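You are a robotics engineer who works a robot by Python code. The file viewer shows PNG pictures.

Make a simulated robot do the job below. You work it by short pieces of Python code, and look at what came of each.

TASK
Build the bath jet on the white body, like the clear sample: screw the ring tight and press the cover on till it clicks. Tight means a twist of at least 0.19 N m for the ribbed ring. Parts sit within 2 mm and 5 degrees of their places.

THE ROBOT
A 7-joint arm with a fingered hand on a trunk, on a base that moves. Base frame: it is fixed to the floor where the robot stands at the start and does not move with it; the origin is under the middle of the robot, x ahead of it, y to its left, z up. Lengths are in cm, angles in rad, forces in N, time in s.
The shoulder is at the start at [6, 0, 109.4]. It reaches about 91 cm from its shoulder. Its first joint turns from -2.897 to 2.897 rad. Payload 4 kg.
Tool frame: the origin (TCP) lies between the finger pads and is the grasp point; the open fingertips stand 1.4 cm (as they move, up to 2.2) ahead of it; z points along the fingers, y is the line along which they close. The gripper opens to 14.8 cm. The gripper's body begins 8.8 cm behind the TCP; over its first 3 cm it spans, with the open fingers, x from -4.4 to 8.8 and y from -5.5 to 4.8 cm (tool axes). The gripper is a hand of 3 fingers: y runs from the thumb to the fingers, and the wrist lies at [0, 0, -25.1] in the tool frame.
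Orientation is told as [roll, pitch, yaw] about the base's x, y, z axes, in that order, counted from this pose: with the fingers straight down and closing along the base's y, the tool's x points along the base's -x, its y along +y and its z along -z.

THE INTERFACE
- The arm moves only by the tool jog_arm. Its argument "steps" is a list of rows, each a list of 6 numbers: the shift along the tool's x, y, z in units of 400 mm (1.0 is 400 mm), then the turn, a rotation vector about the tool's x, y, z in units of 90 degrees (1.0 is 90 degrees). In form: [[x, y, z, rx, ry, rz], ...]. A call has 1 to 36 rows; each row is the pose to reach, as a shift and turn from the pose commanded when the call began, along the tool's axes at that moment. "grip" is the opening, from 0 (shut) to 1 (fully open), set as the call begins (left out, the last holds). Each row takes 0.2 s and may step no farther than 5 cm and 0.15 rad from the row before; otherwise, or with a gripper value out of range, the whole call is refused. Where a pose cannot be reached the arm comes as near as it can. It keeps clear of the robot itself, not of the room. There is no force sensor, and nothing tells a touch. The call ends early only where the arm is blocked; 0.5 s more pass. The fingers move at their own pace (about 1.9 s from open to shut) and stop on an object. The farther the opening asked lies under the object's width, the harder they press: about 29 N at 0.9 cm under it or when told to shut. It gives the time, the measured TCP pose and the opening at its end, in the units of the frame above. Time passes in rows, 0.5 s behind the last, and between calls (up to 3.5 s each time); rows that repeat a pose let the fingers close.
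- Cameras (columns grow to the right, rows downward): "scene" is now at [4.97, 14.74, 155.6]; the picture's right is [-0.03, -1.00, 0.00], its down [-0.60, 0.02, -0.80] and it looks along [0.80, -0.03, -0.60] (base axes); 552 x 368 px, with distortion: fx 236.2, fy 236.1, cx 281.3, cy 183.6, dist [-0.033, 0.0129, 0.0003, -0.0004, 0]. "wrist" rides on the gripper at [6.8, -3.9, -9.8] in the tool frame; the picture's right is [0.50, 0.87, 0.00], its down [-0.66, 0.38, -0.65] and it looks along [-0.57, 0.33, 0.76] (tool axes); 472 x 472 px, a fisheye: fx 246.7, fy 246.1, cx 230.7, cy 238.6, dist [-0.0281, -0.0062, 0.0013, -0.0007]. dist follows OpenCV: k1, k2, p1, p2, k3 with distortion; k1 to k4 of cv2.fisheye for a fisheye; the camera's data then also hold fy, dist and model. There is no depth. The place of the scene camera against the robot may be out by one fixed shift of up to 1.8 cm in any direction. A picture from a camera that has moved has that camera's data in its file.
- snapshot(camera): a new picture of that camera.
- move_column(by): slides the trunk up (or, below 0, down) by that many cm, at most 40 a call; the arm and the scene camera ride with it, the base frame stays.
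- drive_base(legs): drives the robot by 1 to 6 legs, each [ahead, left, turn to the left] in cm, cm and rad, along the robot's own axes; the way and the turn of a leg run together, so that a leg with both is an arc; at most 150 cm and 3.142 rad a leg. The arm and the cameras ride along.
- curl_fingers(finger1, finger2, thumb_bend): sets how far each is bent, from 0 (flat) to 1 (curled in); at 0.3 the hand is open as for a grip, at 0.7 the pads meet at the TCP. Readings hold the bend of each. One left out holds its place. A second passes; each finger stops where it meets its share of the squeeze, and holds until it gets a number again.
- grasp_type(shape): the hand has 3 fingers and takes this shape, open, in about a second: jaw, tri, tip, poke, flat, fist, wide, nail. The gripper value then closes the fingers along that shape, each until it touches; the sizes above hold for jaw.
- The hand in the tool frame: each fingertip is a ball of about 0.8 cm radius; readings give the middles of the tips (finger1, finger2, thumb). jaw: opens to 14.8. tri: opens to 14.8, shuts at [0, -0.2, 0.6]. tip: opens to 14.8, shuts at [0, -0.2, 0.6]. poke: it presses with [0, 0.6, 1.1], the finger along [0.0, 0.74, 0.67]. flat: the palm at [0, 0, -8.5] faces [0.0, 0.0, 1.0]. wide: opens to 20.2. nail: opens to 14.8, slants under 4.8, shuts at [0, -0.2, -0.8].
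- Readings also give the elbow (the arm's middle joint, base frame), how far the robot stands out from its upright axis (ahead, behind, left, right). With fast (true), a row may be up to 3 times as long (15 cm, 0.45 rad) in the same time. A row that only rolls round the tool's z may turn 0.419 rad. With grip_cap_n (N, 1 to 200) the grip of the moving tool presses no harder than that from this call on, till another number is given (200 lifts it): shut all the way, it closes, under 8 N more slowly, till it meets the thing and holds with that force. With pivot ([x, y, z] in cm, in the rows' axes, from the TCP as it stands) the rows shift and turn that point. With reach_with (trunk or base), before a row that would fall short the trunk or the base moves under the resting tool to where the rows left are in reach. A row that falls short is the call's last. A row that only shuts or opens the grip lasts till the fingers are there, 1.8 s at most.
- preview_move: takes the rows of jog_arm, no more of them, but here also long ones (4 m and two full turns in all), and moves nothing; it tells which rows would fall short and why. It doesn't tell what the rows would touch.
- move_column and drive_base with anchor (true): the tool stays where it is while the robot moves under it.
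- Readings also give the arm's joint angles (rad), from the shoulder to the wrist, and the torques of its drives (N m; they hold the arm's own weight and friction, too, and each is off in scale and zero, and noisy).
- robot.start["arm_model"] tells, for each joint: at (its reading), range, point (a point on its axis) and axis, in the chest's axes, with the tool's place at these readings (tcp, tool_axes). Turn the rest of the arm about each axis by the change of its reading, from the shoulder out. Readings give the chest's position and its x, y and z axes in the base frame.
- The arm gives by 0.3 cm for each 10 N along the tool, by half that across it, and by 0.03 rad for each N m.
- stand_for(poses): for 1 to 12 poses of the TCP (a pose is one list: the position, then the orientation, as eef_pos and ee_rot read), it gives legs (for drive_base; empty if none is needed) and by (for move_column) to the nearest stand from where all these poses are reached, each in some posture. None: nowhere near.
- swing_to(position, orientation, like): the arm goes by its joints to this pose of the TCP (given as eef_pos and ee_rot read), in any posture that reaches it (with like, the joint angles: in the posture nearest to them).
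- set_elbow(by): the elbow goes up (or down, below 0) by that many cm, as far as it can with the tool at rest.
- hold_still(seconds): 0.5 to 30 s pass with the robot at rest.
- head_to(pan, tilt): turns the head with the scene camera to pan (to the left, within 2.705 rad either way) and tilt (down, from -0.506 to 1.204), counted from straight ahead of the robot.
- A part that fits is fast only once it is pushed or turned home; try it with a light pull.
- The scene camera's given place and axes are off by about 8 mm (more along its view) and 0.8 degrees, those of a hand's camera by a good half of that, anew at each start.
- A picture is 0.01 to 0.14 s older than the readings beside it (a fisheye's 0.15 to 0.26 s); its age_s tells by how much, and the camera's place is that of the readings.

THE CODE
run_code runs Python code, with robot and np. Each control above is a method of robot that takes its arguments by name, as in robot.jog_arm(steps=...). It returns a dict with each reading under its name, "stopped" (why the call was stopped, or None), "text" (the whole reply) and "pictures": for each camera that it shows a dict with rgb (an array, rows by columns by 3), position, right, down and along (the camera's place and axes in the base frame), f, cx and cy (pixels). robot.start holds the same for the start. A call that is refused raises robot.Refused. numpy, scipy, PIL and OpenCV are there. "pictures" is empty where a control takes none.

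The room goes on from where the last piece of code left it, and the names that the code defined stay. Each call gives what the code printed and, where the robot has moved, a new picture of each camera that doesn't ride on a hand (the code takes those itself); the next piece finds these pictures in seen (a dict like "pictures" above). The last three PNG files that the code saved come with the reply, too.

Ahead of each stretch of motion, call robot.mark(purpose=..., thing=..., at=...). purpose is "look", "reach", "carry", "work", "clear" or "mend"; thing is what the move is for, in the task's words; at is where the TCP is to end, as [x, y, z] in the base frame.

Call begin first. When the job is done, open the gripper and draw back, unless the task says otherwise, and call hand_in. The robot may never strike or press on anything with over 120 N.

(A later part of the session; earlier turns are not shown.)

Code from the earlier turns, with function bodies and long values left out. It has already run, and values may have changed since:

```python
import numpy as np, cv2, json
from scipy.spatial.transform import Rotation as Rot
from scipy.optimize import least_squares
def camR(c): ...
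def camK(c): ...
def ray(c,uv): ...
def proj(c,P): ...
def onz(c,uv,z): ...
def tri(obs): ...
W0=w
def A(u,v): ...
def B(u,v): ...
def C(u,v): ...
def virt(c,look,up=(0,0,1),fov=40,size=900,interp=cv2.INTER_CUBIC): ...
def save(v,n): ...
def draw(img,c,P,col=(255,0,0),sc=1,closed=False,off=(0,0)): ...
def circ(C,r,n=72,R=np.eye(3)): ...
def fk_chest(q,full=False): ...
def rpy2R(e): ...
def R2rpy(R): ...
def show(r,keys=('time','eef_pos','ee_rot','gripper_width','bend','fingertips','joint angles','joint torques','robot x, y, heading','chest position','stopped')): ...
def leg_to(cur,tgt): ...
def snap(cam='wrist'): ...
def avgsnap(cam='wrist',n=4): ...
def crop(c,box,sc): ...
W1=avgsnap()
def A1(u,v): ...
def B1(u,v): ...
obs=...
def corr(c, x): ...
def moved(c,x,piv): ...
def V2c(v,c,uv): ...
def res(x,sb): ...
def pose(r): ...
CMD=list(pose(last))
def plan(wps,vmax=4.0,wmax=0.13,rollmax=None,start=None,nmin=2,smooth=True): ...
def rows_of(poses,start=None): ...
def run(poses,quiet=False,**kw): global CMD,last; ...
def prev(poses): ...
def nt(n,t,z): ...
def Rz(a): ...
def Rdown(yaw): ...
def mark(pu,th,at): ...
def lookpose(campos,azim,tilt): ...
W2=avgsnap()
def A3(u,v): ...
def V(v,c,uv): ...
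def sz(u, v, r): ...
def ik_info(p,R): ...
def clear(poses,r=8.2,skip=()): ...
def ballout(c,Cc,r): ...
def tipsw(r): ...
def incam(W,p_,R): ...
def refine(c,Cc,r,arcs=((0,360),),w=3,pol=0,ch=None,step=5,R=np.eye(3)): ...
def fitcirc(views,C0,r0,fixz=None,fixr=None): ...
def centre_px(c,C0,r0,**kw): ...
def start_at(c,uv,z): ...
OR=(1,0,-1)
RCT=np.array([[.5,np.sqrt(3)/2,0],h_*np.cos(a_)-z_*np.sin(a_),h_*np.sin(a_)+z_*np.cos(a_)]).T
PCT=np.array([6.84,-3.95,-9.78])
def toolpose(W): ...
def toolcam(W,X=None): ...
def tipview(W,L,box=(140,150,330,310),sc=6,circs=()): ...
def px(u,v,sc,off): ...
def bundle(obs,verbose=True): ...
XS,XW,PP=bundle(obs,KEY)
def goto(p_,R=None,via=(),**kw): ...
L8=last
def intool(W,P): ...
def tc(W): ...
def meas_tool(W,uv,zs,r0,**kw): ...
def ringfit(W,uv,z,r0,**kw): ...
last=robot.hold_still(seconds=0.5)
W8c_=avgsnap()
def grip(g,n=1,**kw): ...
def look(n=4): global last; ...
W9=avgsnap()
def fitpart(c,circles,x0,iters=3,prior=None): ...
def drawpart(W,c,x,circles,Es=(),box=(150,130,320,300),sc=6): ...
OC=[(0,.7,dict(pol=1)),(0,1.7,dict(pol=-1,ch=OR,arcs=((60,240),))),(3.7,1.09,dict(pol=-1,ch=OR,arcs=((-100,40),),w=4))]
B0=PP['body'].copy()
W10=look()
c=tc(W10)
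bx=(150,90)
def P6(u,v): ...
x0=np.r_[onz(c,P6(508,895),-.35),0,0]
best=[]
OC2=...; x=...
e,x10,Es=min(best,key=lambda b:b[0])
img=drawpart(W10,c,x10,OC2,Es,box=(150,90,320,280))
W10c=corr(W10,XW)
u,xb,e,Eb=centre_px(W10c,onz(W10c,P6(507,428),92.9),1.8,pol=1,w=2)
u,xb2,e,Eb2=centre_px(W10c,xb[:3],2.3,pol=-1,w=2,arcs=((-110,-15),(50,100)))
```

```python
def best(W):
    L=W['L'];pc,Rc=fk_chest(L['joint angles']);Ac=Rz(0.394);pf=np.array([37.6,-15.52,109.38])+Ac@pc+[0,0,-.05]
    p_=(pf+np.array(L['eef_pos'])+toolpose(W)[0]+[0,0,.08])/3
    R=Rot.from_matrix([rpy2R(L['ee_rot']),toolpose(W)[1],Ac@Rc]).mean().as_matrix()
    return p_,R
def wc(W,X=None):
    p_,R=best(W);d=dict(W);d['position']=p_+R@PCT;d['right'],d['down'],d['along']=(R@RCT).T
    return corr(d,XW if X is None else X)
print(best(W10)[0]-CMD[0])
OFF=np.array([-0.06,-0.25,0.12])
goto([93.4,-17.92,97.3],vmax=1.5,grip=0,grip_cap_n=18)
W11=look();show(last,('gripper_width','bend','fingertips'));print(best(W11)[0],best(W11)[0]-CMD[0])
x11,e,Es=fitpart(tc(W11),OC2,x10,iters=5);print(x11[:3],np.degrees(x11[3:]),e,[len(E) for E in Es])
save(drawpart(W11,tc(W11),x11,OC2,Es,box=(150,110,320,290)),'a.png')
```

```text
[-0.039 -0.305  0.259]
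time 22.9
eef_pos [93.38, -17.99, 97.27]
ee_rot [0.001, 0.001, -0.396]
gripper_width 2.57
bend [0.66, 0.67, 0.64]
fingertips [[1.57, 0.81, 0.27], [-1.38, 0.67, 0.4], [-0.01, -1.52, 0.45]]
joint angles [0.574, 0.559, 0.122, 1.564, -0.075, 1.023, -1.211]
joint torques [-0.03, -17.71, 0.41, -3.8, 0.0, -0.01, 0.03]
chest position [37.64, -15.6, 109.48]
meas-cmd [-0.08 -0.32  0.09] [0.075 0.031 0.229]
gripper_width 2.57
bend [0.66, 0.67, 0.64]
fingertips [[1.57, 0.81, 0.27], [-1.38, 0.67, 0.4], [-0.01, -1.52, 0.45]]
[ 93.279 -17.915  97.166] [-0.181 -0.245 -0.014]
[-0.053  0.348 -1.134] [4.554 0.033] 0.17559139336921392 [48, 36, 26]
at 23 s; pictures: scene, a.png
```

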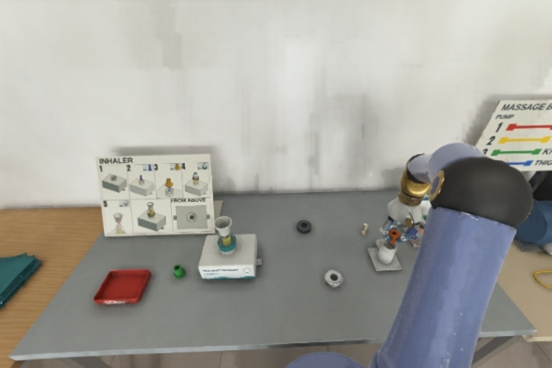

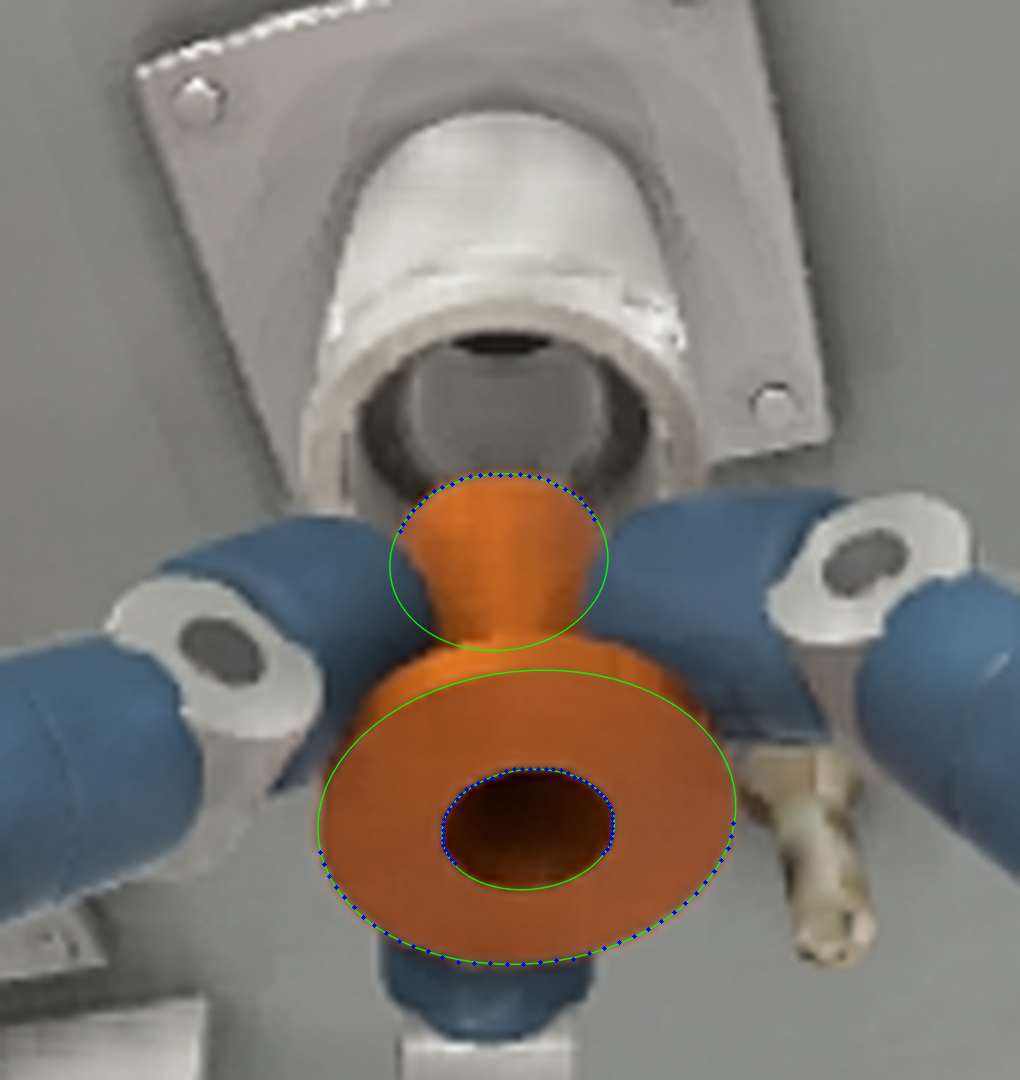

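```python
W8c_['L']=L8
def bw(W):
    d=wc(W,np.zeros(6));d['rest']=True;return d
B8,B10,B11=bw(W8c_),bw(W10),bw(W11)
v8=virt(B8,(97,-20,91),fov=45,size=1100);save(v8,'a.png')
v10=virt(B10,(93.4,-17.9,88),up=(1,0,0),fov=40,size=1000);save(v10,'b.png')
v11=virt(B11,(93.4,-17.9,88),up=(1,0,0),fov=50,size=1000);save(v11,'c.png')
```

```text
at 23 s; pictures: a.png, b.png, c.png
```

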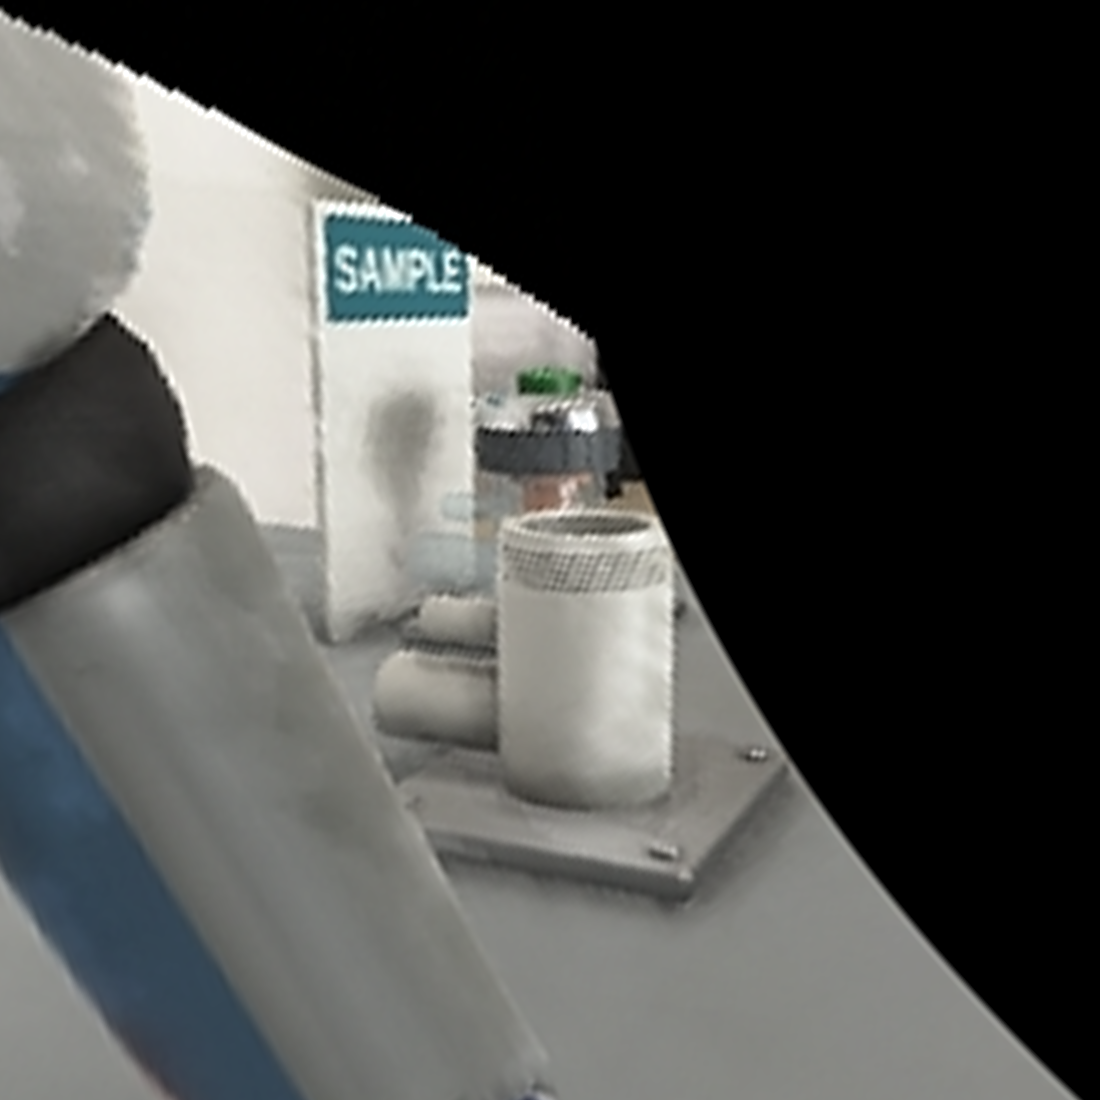

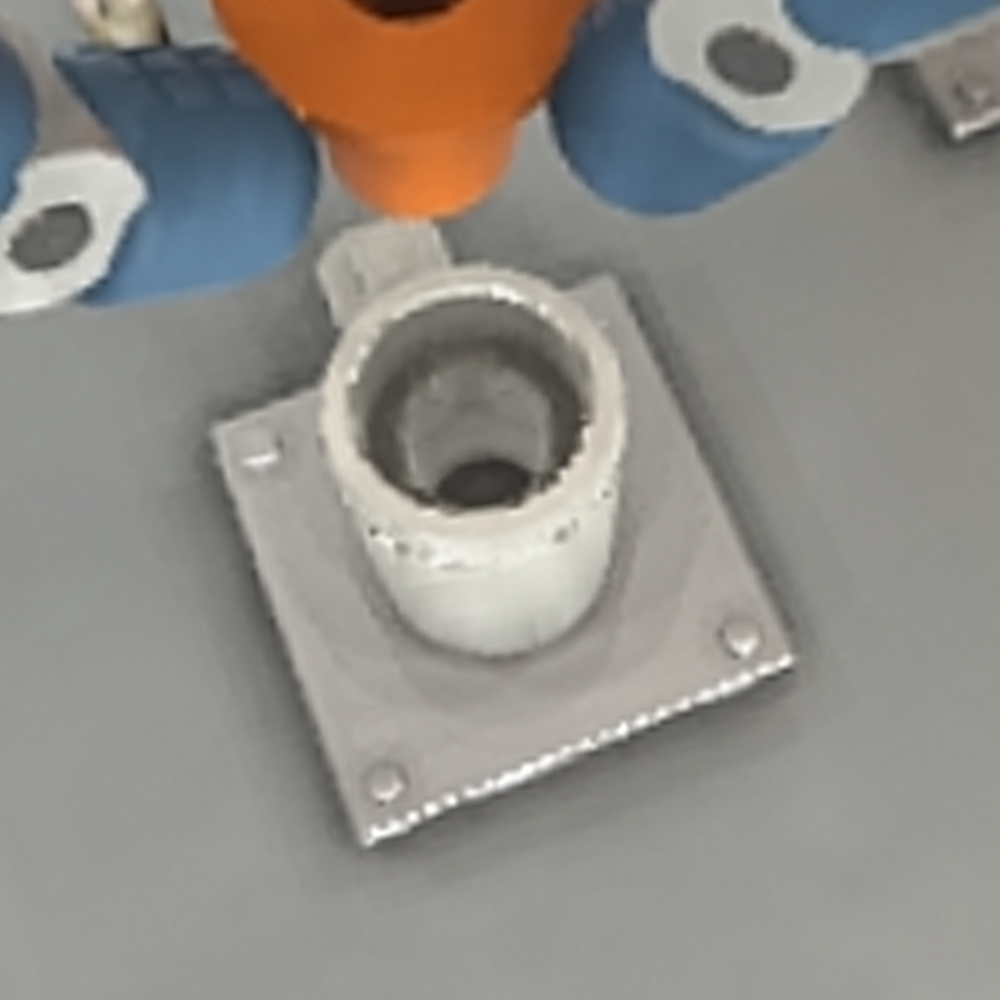

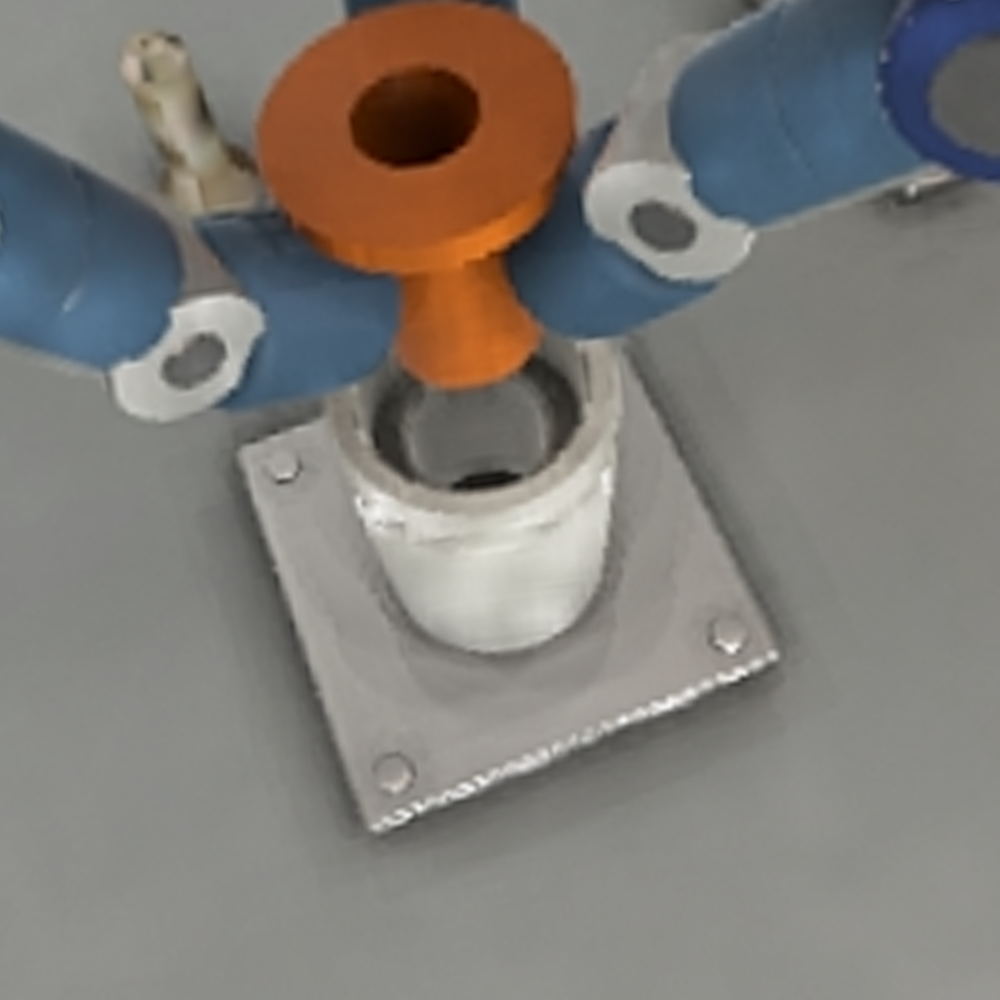

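```python
obs['screwFL']=[V(v8,B8,(663,851)),V(v10,B10,(386,780)),V(v11,B11,(394,773))]
obs['screwFR']=[V(v8,B8,(756,752)),V(v10,B10,(741,636)),V(v11,B11,(729,634))]
obs['screwBL']=[V(v8,B8,(414,802)),V(v10,B10,(260,449)),V(v11,B11,(283,466))]
obs['body']+=[V(v8,B8,(586,526)),(B10,tuple(proj(W10c,xb2[:3]*.5+xb[:3]*.5)))]
obs['tealBL']+=[V(v8,B8,(327,324))];obs['tealBR']+=[V(v8,B8,(468,316))];obs['tealTL']+=[V(v8,B8,(324,215))];obs['samp']+=[V(v8,B8,(549,372))]
obs['signBL']+=[V(v8,B8,(332,641))]
obs['plateBL']+=[V(v10,B10,(212,427)),V(v11,B11,(238,449))];obs['plateFL']+=[V(v10,B10,(366,840)),V(v11,B11,(372,828))];obs['plateFR']+=[V(v10,B10,(796,659)),V(v11,B11,(780,656))]
c=corr(B10,XW)
u,x_,e,E=centre_px(c,onz(c,C(772,127),86.3),1.27,pol=1);print(x_,e);obs['cover'].append((B10,u))
u,x_,e,E=centre_px(c,onz(c,C(839,427),86.6),1.3,pol=1,w=2);print(x_,e);obs['ring'].append((B10,u))
TIPOBS=[(np.array(t_),px(*uv,6,(140,120))) for t_,uv in zip(L8['fingertips'],[(921,446),(553,893),(209,451)])]
import inspect
def bundle(obs,verbose=True):
    names=list(obs);P0=np.array([tri(obs[n])[0] for n in names])
    cams=[]
    for n in names:
        for c,uv in obs[n]:
            if not any(c is d for d in cams): cams.append(c)
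    nc=len(cams);ci={id(c):i for i,c in enumerate(cams)}
    by=[[] for c in cams]
    for i,n in enumerate(names):
        for c,uv in obs[n]: by[ci[id(c)]].append((i,uv))
    SG=np.array([[.06]*3+[.0012]*3 if c.get('rest') else ([.12]*3+[.002]*3 if (c is W0 or c['model']!='fisheye' or c is W1 or c is W2) else [.4]*3+[.01]*3) for c in cams])
    TP=np.array([a for a,b in TIPOBS]);TU=np.array([b for a,b in TIPOBS])
    def res(x):
        r=[];P=x[12+6*nc:].reshape(-1,3)
        for j,c in enumerate(cams):
            cc=corr(c,(x[:6] if c['model']!='fisheye' else x[6:12])+x[12+6*j:18+6*j])
            r.append(((proj(cc,P[[a for a,b in by[j]]])-np.array([b for a,b in by[j]]))/0.45).ravel())
        e=x[12:12+6*nc].reshape(-1,6)/SG
        tr=((proj(toolcam(W0,x[6:12]),TP)-TU)/np.array([1.3,2.0])).ravel()
        return np.r_[np.concatenate(r),x[:3]/1.2,x[3:6]/.014,x[6:9]/.3,x[9:12]/.007,e.ravel(),tr]
    o=least_squares(res,np.r_[np.zeros(12+6*nc),P0.ravel()],loss='soft_l1',x_scale='jac');x=o.x
    cov=np.linalg.inv(o.jac.T@o.jac);sd=np.sqrt(np.diag(cov))
    P=dict(zip(names,x[12+6*nc:].reshape(-1,3)))
    print('cost',round(o.cost,1),'wrist',x[6:9],np.degrees(x[9:12]),'sd',sd[6:9],np.degrees(sd[9:12]))
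    print('tips',(proj(toolcam(W0,x[6:12]),TP)-TU).round(1).tolist())
    print('per picture',[(x[12+6*j:15+6*j].round(2).tolist()) for j,c in enumerate(cams) if c['model']=='fisheye'])
    for i,n in enumerate(names):
        if verbose is True or n in verbose: print(n,P[n],sd[12+6*nc+3*i:15+6*nc+3*i])
    return x[:6],x[6:12],P
KEY=('ring','cover','orange','body','green','plateFL','plateBL','signBL','samp','screwFL','screwFR','screwBL')
XS,XW,PP=bundle(obs,KEY)
print('screw middle',(PP['screwFR']+PP['screwBL'])/2,np.linalg.norm(PP['screwFR']-PP['screwFL']),np.linalg.norm(PP['screwBL']-PP['screwFL']))
```

```text
[80.284 -2.965 86.3    1.281] 0.1247622925286647
[98.229 11.927 86.6    1.245] 0.5607090837371507
cost 64.2 wrist [-0.031 -0.077  0.106] [-0.366 -0.45  -0.571] sd [0.059 0.078 0.15 ] [0.16  0.176 0.16 ]
tips [[-0.6, 0.8], [0.3, -1.6], [0.2, 0.3]]
per picture [[0.05, 0.02, -0.14], [-0.05, -0.08, 0.05], [-0.03, 0.06, 0.07], [-0.03, -0.05, -0.01], [0.02, -0.03, -0.02], [-0.04, 0.21, -0.06], [-0.07, -0.03, 0.12], [0.01, 0.0, 0.01], [0.17, 0.02, -0.2], [-0.02, 0.04, -0.01]]
ring [98.31  11.89  86.287] [0.166 0.157 0.228]
cover [80.304 -3.021 86.077] [0.124 0.103 0.176]
orange [70.264 -0.168 88.543] [0.148 0.119 0.221]
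body [ 93.408 -17.901  92.776] [0.111 0.071 0.164]
green [65.02  44.274 88.425] [0.299 0.351 0.487]
samp [108.161 -30.09   95.683] [0.164 0.105 0.177]
plateFL [ 87.771 -15.632  85.698] [0.11  0.083 0.193]
signBL [112.173 -22.297  85.229] [0.167 0.11  0.198]
plateBL [ 95.962 -12.177  85.582] [0.132 0.1   0.213]
screwFL [ 88.818 -16.017  85.851] [0.11  0.081 0.167]
screwFR [ 91.442 -22.636  86.029] [0.112 0.082 0.184]
screwBL [ 95.272 -13.371  86.028] [0.129 0.091 0.215]
screw middle [ 93.357 -18.004  86.029] 7.122645288111202 6.978071031960162
at 23 s; pictures: none, as the robot has not moved
```

```python
ZR=92.8
def body_in(W,arcs_in=((-180,180),),arcs_out=((-110,-15),(50,100)),save_as=None,img=None,box=(150,110,320,290),C0=None):
    c=wc(W);C0=np.r_[PP['body'][:2],ZR] if C0 is None else C0
    x=np.r_[C0,0]
    for it in range(3):
        Ef=refine(c,x[:3]-[0,0,7.05],2.26,arcs=arcs_foot(W),pol=-1,w=2)
        Ei=refine(c,x[:3],1.76,arcs=arcs_in,pol=1,w=2)
        def res(y):
            o=[]
            for E,z,r in((Ei,ZR,y[2]),(Ef,ZR-7.05,y[3])):
                Q=onz(c,E,z);o.append((np.linalg.norm(Q[:,:2]-y[:2],axis=1)-r)/np.linalg.norm(Q-c['position'],axis=1)*c['f'])
            return np.r_[np.concatenate(o),(y[2]-1.75)*30,(y[3]-2.26)*30]
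        o=least_squares(res,np.r_[x[:2],1.75,2.26],loss='soft_l1',f_scale=.4);x[:2]=o.x[:2]
    print('body',o.x,np.sqrt(np.mean(o.fun**2)),len(Ei),len(Ef))
    if img is not None:
        draw(img,c,circ(x[:3],o.x[2]),(255,0,0),sc=6,off=box[:2]);draw(img,c,circ(x[:3]-[0,0,7.05],o.x[3]),(255,0,0),sc=6,off=box[:2]);draw(img,c,circ(x[:3],2.26),(255,0,0),sc=6,off=box[:2])
    return x[:3]
def camaz(W):
    c=wc(W);d=c['position']-PP['body'];return np.degrees(np.arctan2(d[1],d[0]))
def arcs_foot(W): a=camaz(W);return ((a-65,a+65),)
def part_world(W,x,d=0):
    p_,R=best(W);return p_+R@(x[:3]+Rot.from_rotvec([x[3],x[4],0]).apply([0,0,d]))
b10=body_in(W10)
x11,e,Es=fitpart(tc(W11),OC2,x11,iters=3);print(x11[:3],np.degrees(x11[3:]),e)
img=drawpart(W11,tc(W11),x11,OC2,Es,box=(150,110,320,290))
a=camaz(W11);b11=body_in(W11,arcs_in=((a-80,a+80),),img=img);save(img,'a.png')
print('stem tip',part_world(W11,x11,3.7),'flange',part_world(W11,x11),'tcp',best(W11)[0])
```

```text
body [ 93.453 -17.939   1.742   2.213] 0.5424571433095862 71 26
[-0.187  0.353 -0.945] [4.707 0.161] 0.17359583453420394
body [ 93.355 -17.916   1.756   2.22 ] 0.4593698169986051 29 26
stem tip [ 93.461 -17.935  94.424] flange [ 93.587 -17.662  98.111] tcp [ 93.279 -17.915  97.166]
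at 23 s; pictures: a.png
```

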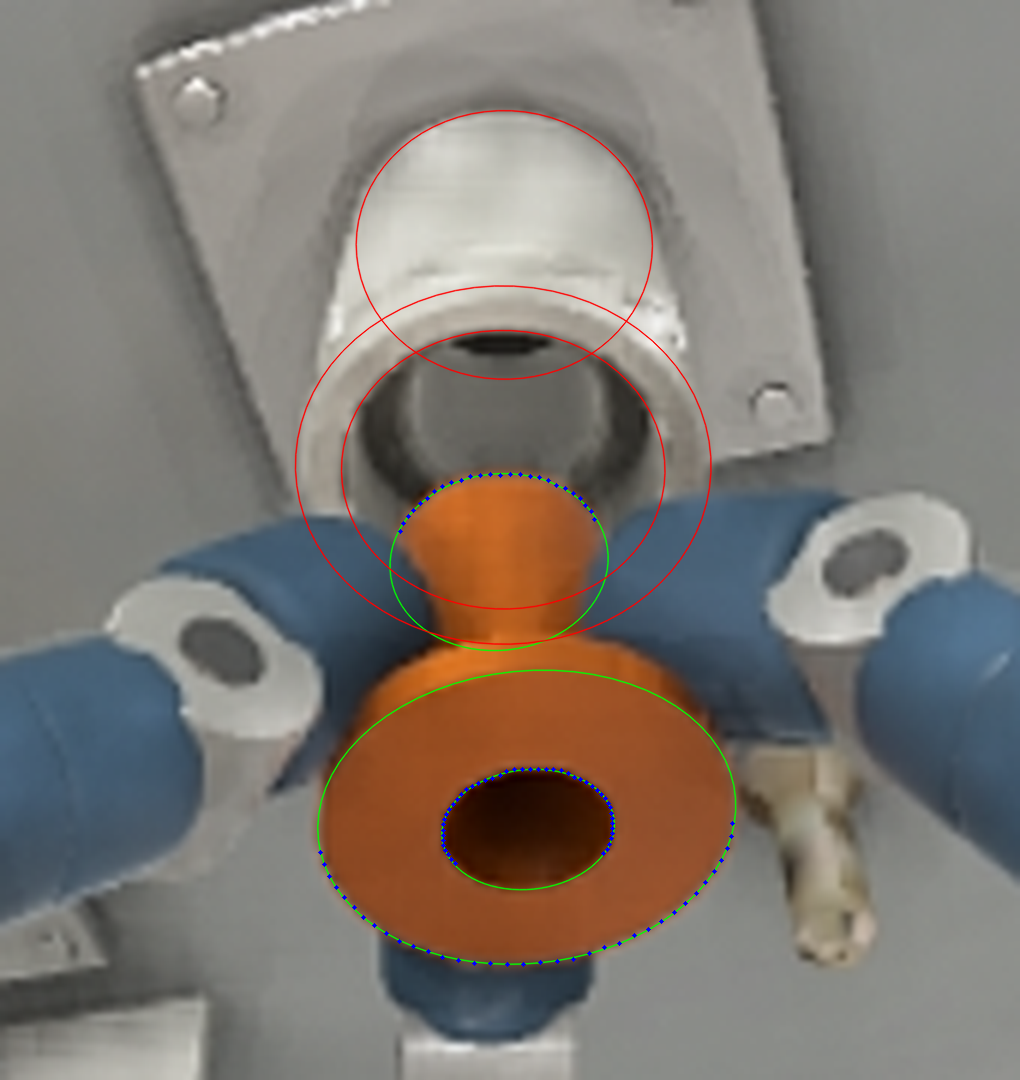

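```python
def shift(d,R=None,**kw):
    pk={k:kw.pop(k) for k in ('vmax','wmax','nmin') if k in kw}
    return run(plan([(CMD[0]+np.array(d),CMD[1] if R is None else R)],**pk),**kw)
mark('carry','orange insert',[93.35,-17.93,94.3])
shift([0.07,-0.03,94.33-97.2],vmax=1.0,quiet=True)
grip(2.95/14.8)
W12=look();show(last,('gripper_width','bend','fingertips'));print(best(W12)[0])
OC3=[(0,.684,dict(pol=1,arcs=((-150,90),))),(0,1.66,dict(pol=-1,ch=OR,arcs=((60,240),)))]
save(crop(W12,(150,130,320,300),6),'a.png')
```

```text
meas-cmd [-0.03 -0.26  0.09] [ 0.031 -0.075  0.229]
time 25.4
eef_pos [93.42, -17.97, 94.37]
ee_rot [0.001, -0.001, -0.396]
gripper_width 2.75
bend [0.65, 0.66, 0.63]
fingertips [[1.68, 0.91, 0.39], [-1.62, 0.78, 0.4], [-0.04, -1.68, 0.36]]
joint angles [0.572, 0.602, 0.117, 1.587, -0.08, 0.956, -1.208]
joint torques [-0.04, -18.73, 0.37, -3.87, -0.01, 0.1, 0.05]
chest position [37.64, -15.58, 109.47]
meas-cmd [-0.11 -0.27  0.06] [ 0.031 -0.075  0.229]
gripper_width 2.96
bend [0.65, 0.66, 0.63]
fingertips [[1.68, 0.91, 0.39], [-1.62, 0.78, 0.4], [-0.04, -1.68, 0.36]]
[ 93.408 -17.968  94.376]
at 26 s; pictures: scene, a.png
```

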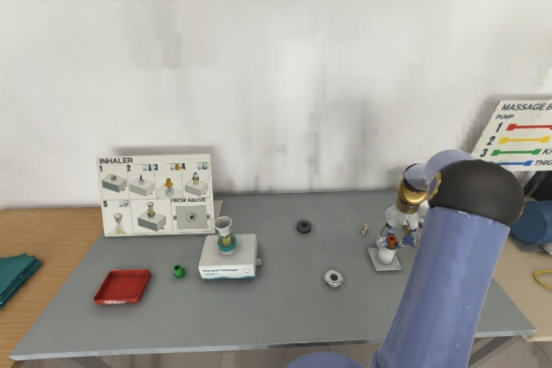

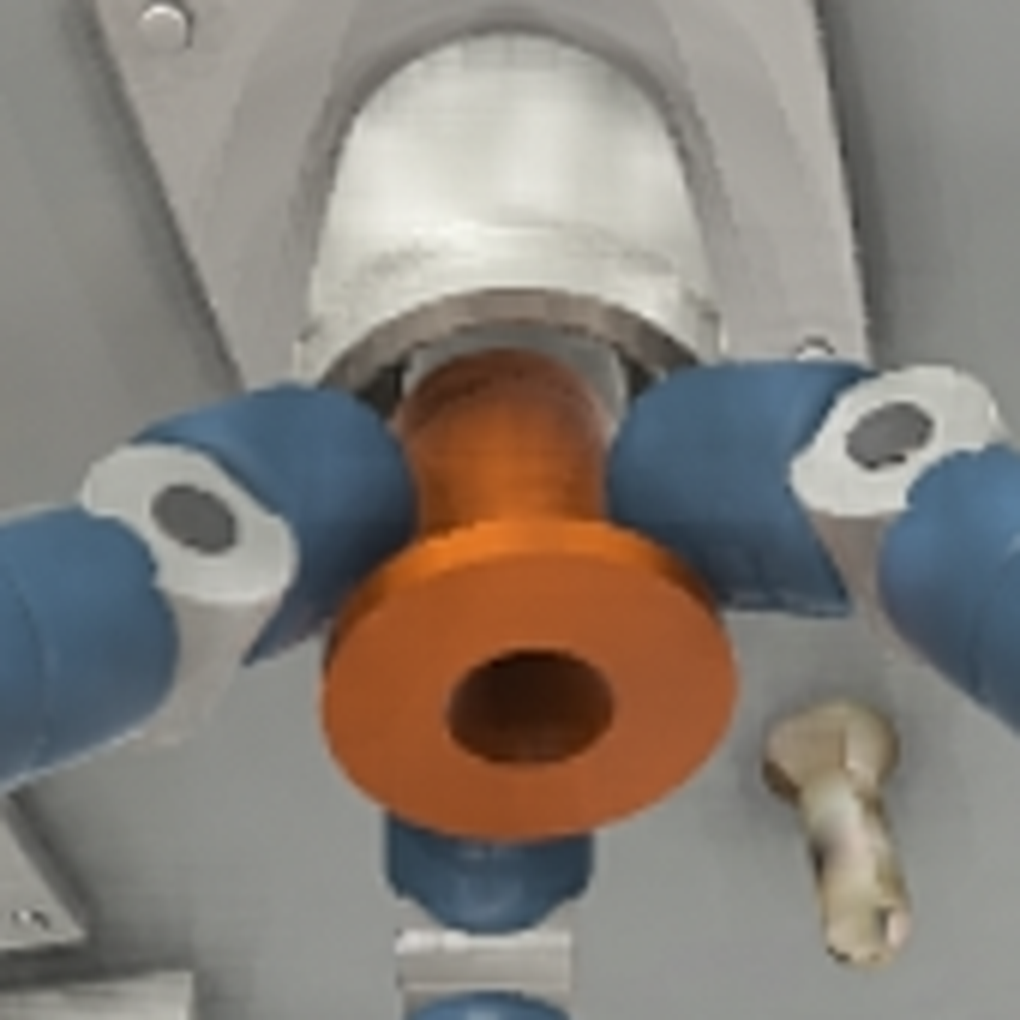

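```python
OC3=[(0,.684,dict(pol=1,arcs=((-150,90),))),(0,1.66,dict(pol=-1,ch=OR,arcs=((60,240),))),(3.61,1.065,dict(pol=-1,ch=OR,arcs=((-80,20),),w=3))]
x12,e,Es=fitpart(tc(W12),OC3,x11-[0,0,.2,0,0],iters=5);print(x12[:3],np.degrees(x12[3:]),e)
a=camaz(W12);b12=body_in(W12,arcs_in=((a-35,a+35),))
print('stem tip',part_world(W12,x12,3.61),'flange',part_world(W12,x12))
grip(3.65/14.8,quiet=True)
W13=look();show(last,('gripper_width','bend','fingertips'))
save(crop(W13,(150,130,320,300),6),'a.png')
```

```text
[-0.063  0.299 -1.086] [5.523 1.093] 0.27866959913362804
body [ 93.35  -17.908   1.827   2.243] 0.4857416540166065 13 26
stem tip [ 93.387 -18.008  91.868] flange [ 93.581 -17.717  95.461]
meas-cmd [-0.1  -0.27  0.07] [ 0.031 -0.075  0.229]
gripper_width 3.73
bend [0.6, 0.6, 0.6]
fingertips [[2.29, 1.31, 0.65], [-2.36, 1.29, 0.56], [0.02, -2.6, 0.62]]
at 28 s; pictures: scene, a.png
```

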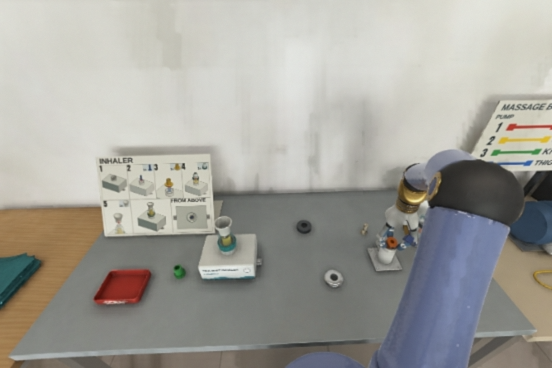

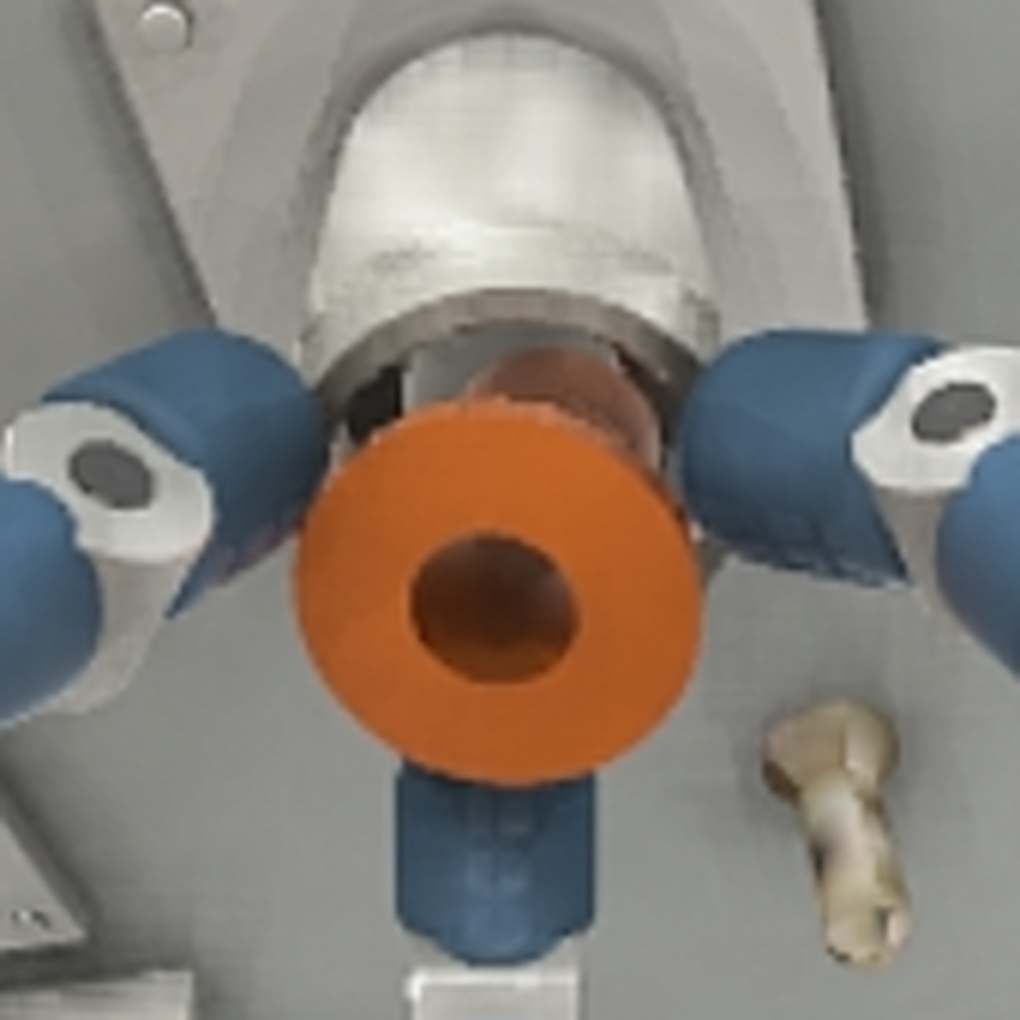

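```python
c=tc(W13)
OC4=[(0,.684,dict(pol=1,arcs=((-150,90),))),(0,1.66,dict(pol=-1,ch=OR,arcs=((40,260),))),(3.61,1.065,dict(pol=-1,ch=OR,arcs=((-60,60),),w=4))]
res_=[]
for t1 in (-10,-20):
  for t2 in (-5,-15):
    x0=np.r_[onz(c,px(495,608,6,(150,130)),-.6),np.radians([t1,t2])]
    x,e,Es=fitpart(c,OC4,x0,iters=5);print(x[:3],np.degrees(x[3:]),e,[len(E) for E in Es]);res_.append((e+(len(Es[2])<12),x,Es))
e,x13,Es=min(res_,key=lambda b:b[0])
img=drawpart(W13,c,x13,OC4,Es,box=(150,130,320,300))
cw=wc(W13)
for z,r_ in ((ZR,1.75),(ZR-1.5,1.75),(ZR-1.5,1.15)): draw(img,cw,circ(np.r_[b12[:2],z],r_),(255,255,0),sc=6,off=(150,130))
save(img,'a.png')
print('stem tip',part_world(W13,x13,3.61),'flange',part_world(W13,x13),'tcp',best(W13)[0]);print(tipsw(last))
save(crop(W11,(195,145,275,215),14),'b.png')
```

```text
[ 0.252 -0.239 -0.508] [-14.107  -4.576] 0.3497571425811555 [48, 44, 24]
[-0.025 -0.064 -0.103] [-12.756 -15.079] 1.0110881625156747 [48, 44, 21]
[ 0.253 -0.239 -0.51 ] [-14.1    -4.585] 0.3499382406407234 [48, 44, 24]
[-0.031 -0.063 -0.096] [-13.421 -14.785] 1.1073866799729117 [48, 44, 22]
stem tip [ 93.686 -17.388  91.397] flange [ 93.08  -18.091  94.886] tcp [ 93.405 -17.968  94.379]
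[[ 91.813 -15.878  93.729]
 [ 96.096 -17.69   93.824]
 [ 92.399 -20.361  93.757]]
at 28 s; pictures: a.png, b.png
```

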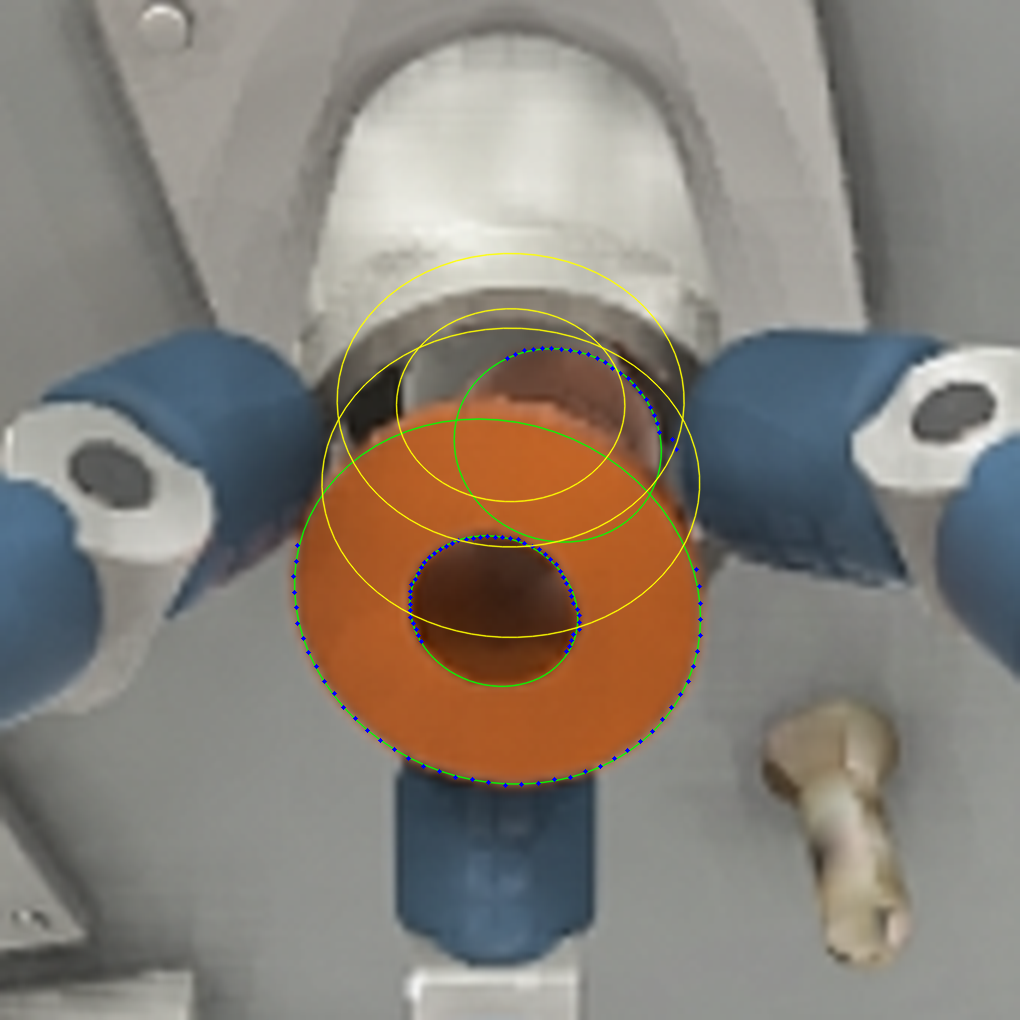

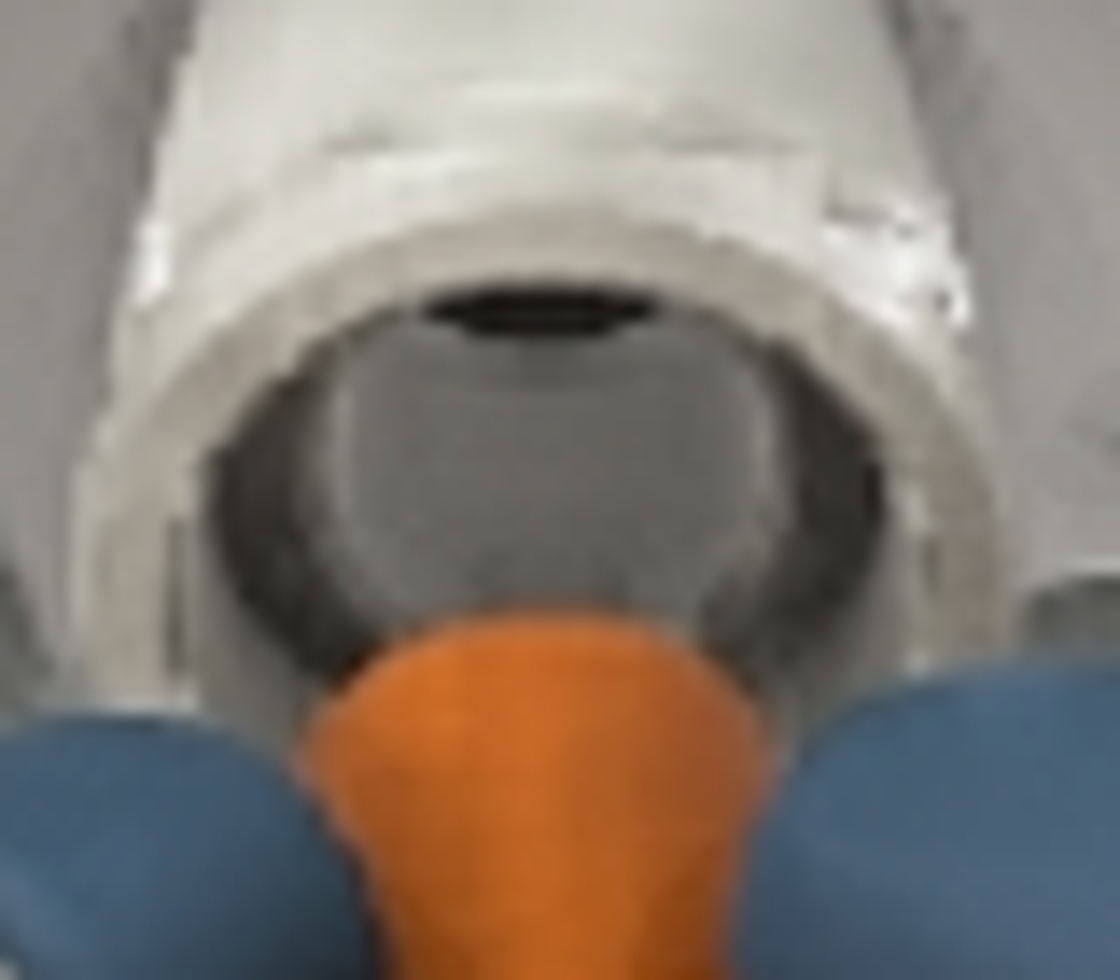

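```python
ims=[]
for W,b,box in ((W10,b10,(195,115,275,195)),(W11,b11,(195,145,275,225))):
    c=wc(W);a=camaz(W)+180
    img=crop(W,box,8)
    for z in (91.5,91.3,91.1,90.9):
        E=refine(c,np.r_[b[:2],z],1.7,arcs=((a-100,a-45),(a+45,a+100)) if W is W11 else ((a-100,a+100),),pol=1,w=2)
        Q=onz(c,E,z);rr=np.linalg.norm(Q[:,:2]-b[:2],axis=1)
        E2=refine(c,np.r_[b[:2],z],1.25,arcs=((a-100,a-45),(a+45,a+100)) if W is W11 else ((a-100,a+100),),pol=-1,w=2)
        Q=onz(c,E2,z);r2=np.linalg.norm(Q[:,:2]-b[:2],axis=1)
        print(z,rr.mean().round(3),rr.std().round(3),r2.mean().round(3),r2.std().round(3))
    for z,r_ in ((91.3,1.72),(91.3,1.25),(ZR,1.75),(ZR,2.3)): draw(img,c,circ(np.r_[b[:2],z],r_),(255,0,0),sc=8,off=box[:2])
    ims.append(img)
save(np.hstack(ims),'a.png')
```

```text
91.5 1.732 0.063 1.221 0.06
91.3 1.78 0.05 1.263 0.068
91.1 1.824 0.071 1.301 0.091
90.9 1.789 0.096 1.306 0.11
91.5 1.676 0.052 1.2 0.027
91.3 1.717 0.039 1.228 0.044
91.1 1.757 0.069 1.243 0.077
90.9 1.778 0.084 1.257 0.099
at 28 s; pictures: a.png
```

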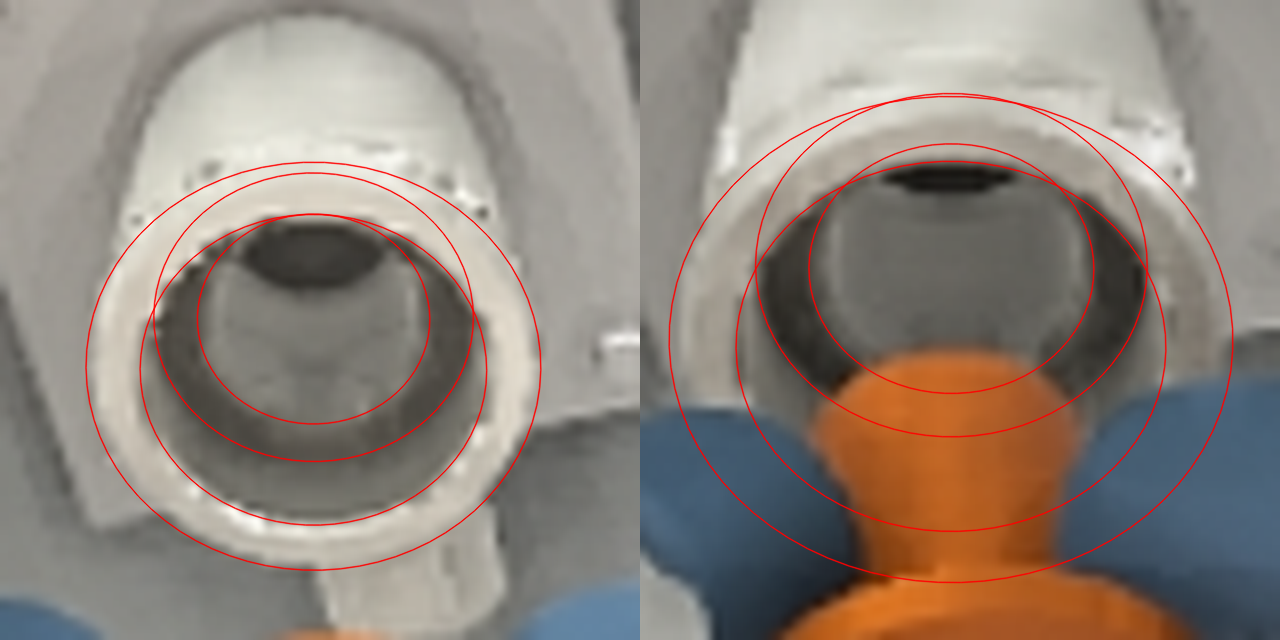

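```python
mark('mend','orange insert',[93.69,-17.39,95.4])
p_=CMD[0].copy();R_=CMD[1].copy()
run([(p_+np.array(d),R_) for d in ([.07,.15,.05],[.16,.33,.2],[.24,.5,.45],[.28,.58,.8],[.28,.58,1.02])],quiet=True)
W14=look();show(last,('gripper_width','bend','fingertips'))
def fit_multi(W,circles,uv,z,tilts=((0,0),(-8,-3),(6,6),(-5,6),(5,-6)),need=None):
    c=tc(W);res_=[]
    for t in tilts:
        try: x,e,Es=fitpart(c,circles,np.r_[onz(c,uv,z),np.radians(t)],iters=4)
        except Exception as ex: continue
        res_.append((e+sum(len(E)<8 for E in Es),x,Es))
    e,x,Es=min(res_,key=lambda b:b[0]);print('fit',x[:3],np.degrees(x[3:]),round(e,2),[len(E) for E in Es]);return x,Es
def hole_px(W,box=(195,185,275,270)):
    g=cv2.GaussianBlur(W['rgb'].astype(np.float32),(0,0),1.5);sub=g[box[1]:box[3],box[0]:box[2]]
    m=((sub[...,0]-sub[...,2]>60)&(sub[...,0]>130)).astype(np.uint8)
    cs,h=cv2.findContours(m,cv2.RETR_CCOMP,cv2.CHAIN_APPROX_NONE)
    inner=[c_ for c_,hh in zip(cs,h[0]) if hh[3]>=0]
    if not inner: return None
    return max(inner,key=len)[:,0].mean(0)+box[:2]
uv=hole_px(W14);print(uv)
x14,Es=fit_multi(W14,OC3,uv,.4)
print('stem tip',part_world(W14,x14,3.61),'flange',part_world(W14,x14),'tcp',best(W14)[0])
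img=drawpart(W14,tc(W14),x14,OC3,Es,box=(150,130,320,300))
for t_ in np.array(last['fingertips']): draw(img,tc(W14),ballout(tc(W14),t_,.8),sc=6,off=(150,130))
save(img,'a.png')
```

```text
meas-cmd [ 0.08 -0.12  0.22] [ 0.031 -0.075  0.229]
gripper_width 3.73
bend [0.6, 0.6, 0.6]
fingertips [[2.29, 1.31, 0.65], [-2.36, 1.29, 0.56], [0.02, -2.6, 0.62]]
[232.169 224.239]
fit [ 0.021 -0.084  0.404] [0.943 0.199] 0.24 [48, 36, 20]
stem tip [ 93.793 -17.406  91.444] flange [ 93.821 -17.356  95.054] tcp [ 93.872 -17.287  95.458]
at 29 s; pictures: scene, a.png
```

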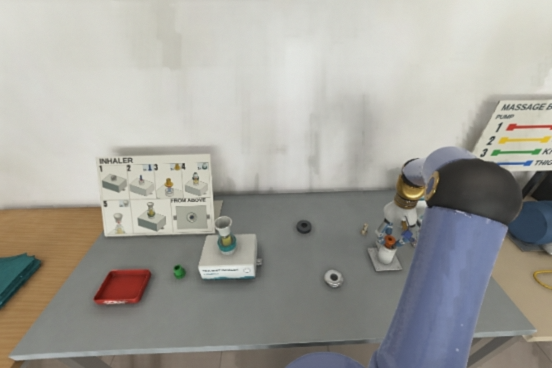

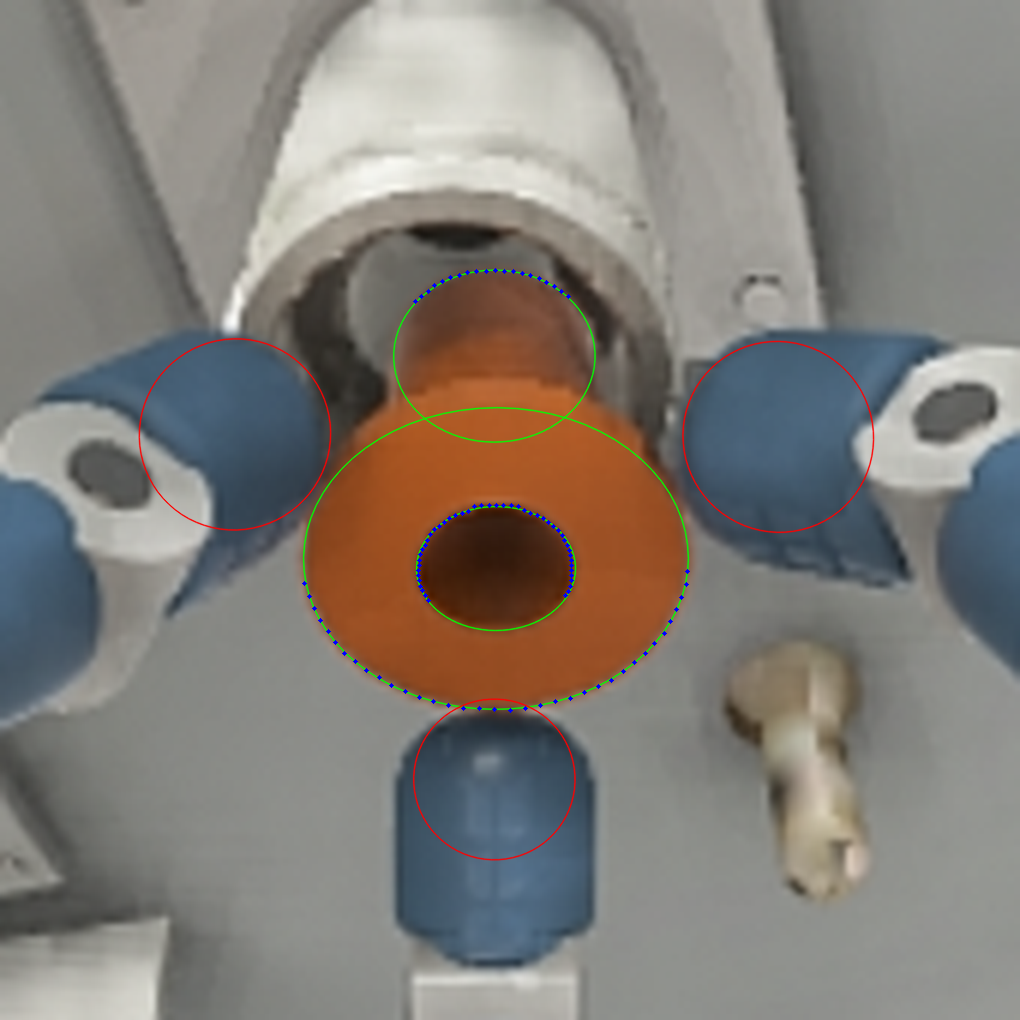

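```python
a=camaz(W14);b14=body_in(W14,arcs_in=((a-50,a+50),))
grip(0,grip_cap_n=4,quiet=True)
W15=look();show(last,('gripper_width','bend','fingertips'))
x15,Es=fit_multi(W15,OC3,hole_px(W15),.4)
a=camaz(W15);img=drawpart(W15,tc(W15),x15,OC3,Es,box=(150,110,320,290));b15=body_in(W15,arcs_in=((a-50,a+50),),img=img)
print('stem tip',part_world(W15,x15,3.61),'flange',part_world(W15,x15),'tcp',best(W15)[0])
save(img,'a.png')
```

```text
body [ 93.426 -17.922   1.791   2.236] 0.48528966901986315 20 26
meas-cmd [ 0.09 -0.14  0.2 ] [ 0.031 -0.075  0.229]
gripper_width 3.09
bend [0.61, 0.63, 0.61]
fingertips [[2.09, 1.18, 0.58], [-1.79, 1.12, 0.56], [-0.03, -2.39, 0.61]]
fit [-0.01  -0.008  0.395] [2.144 0.833] 0.49 [48, 36, 20]
body [ 93.414 -17.896   1.794   2.242] 0.47022481104413416 20 26
stem tip [ 93.758 -17.41   91.456] flange [ 93.857 -17.306  95.063] tcp [ 93.851 -17.294  95.458]
at 31 s; pictures: scene, a.png
```

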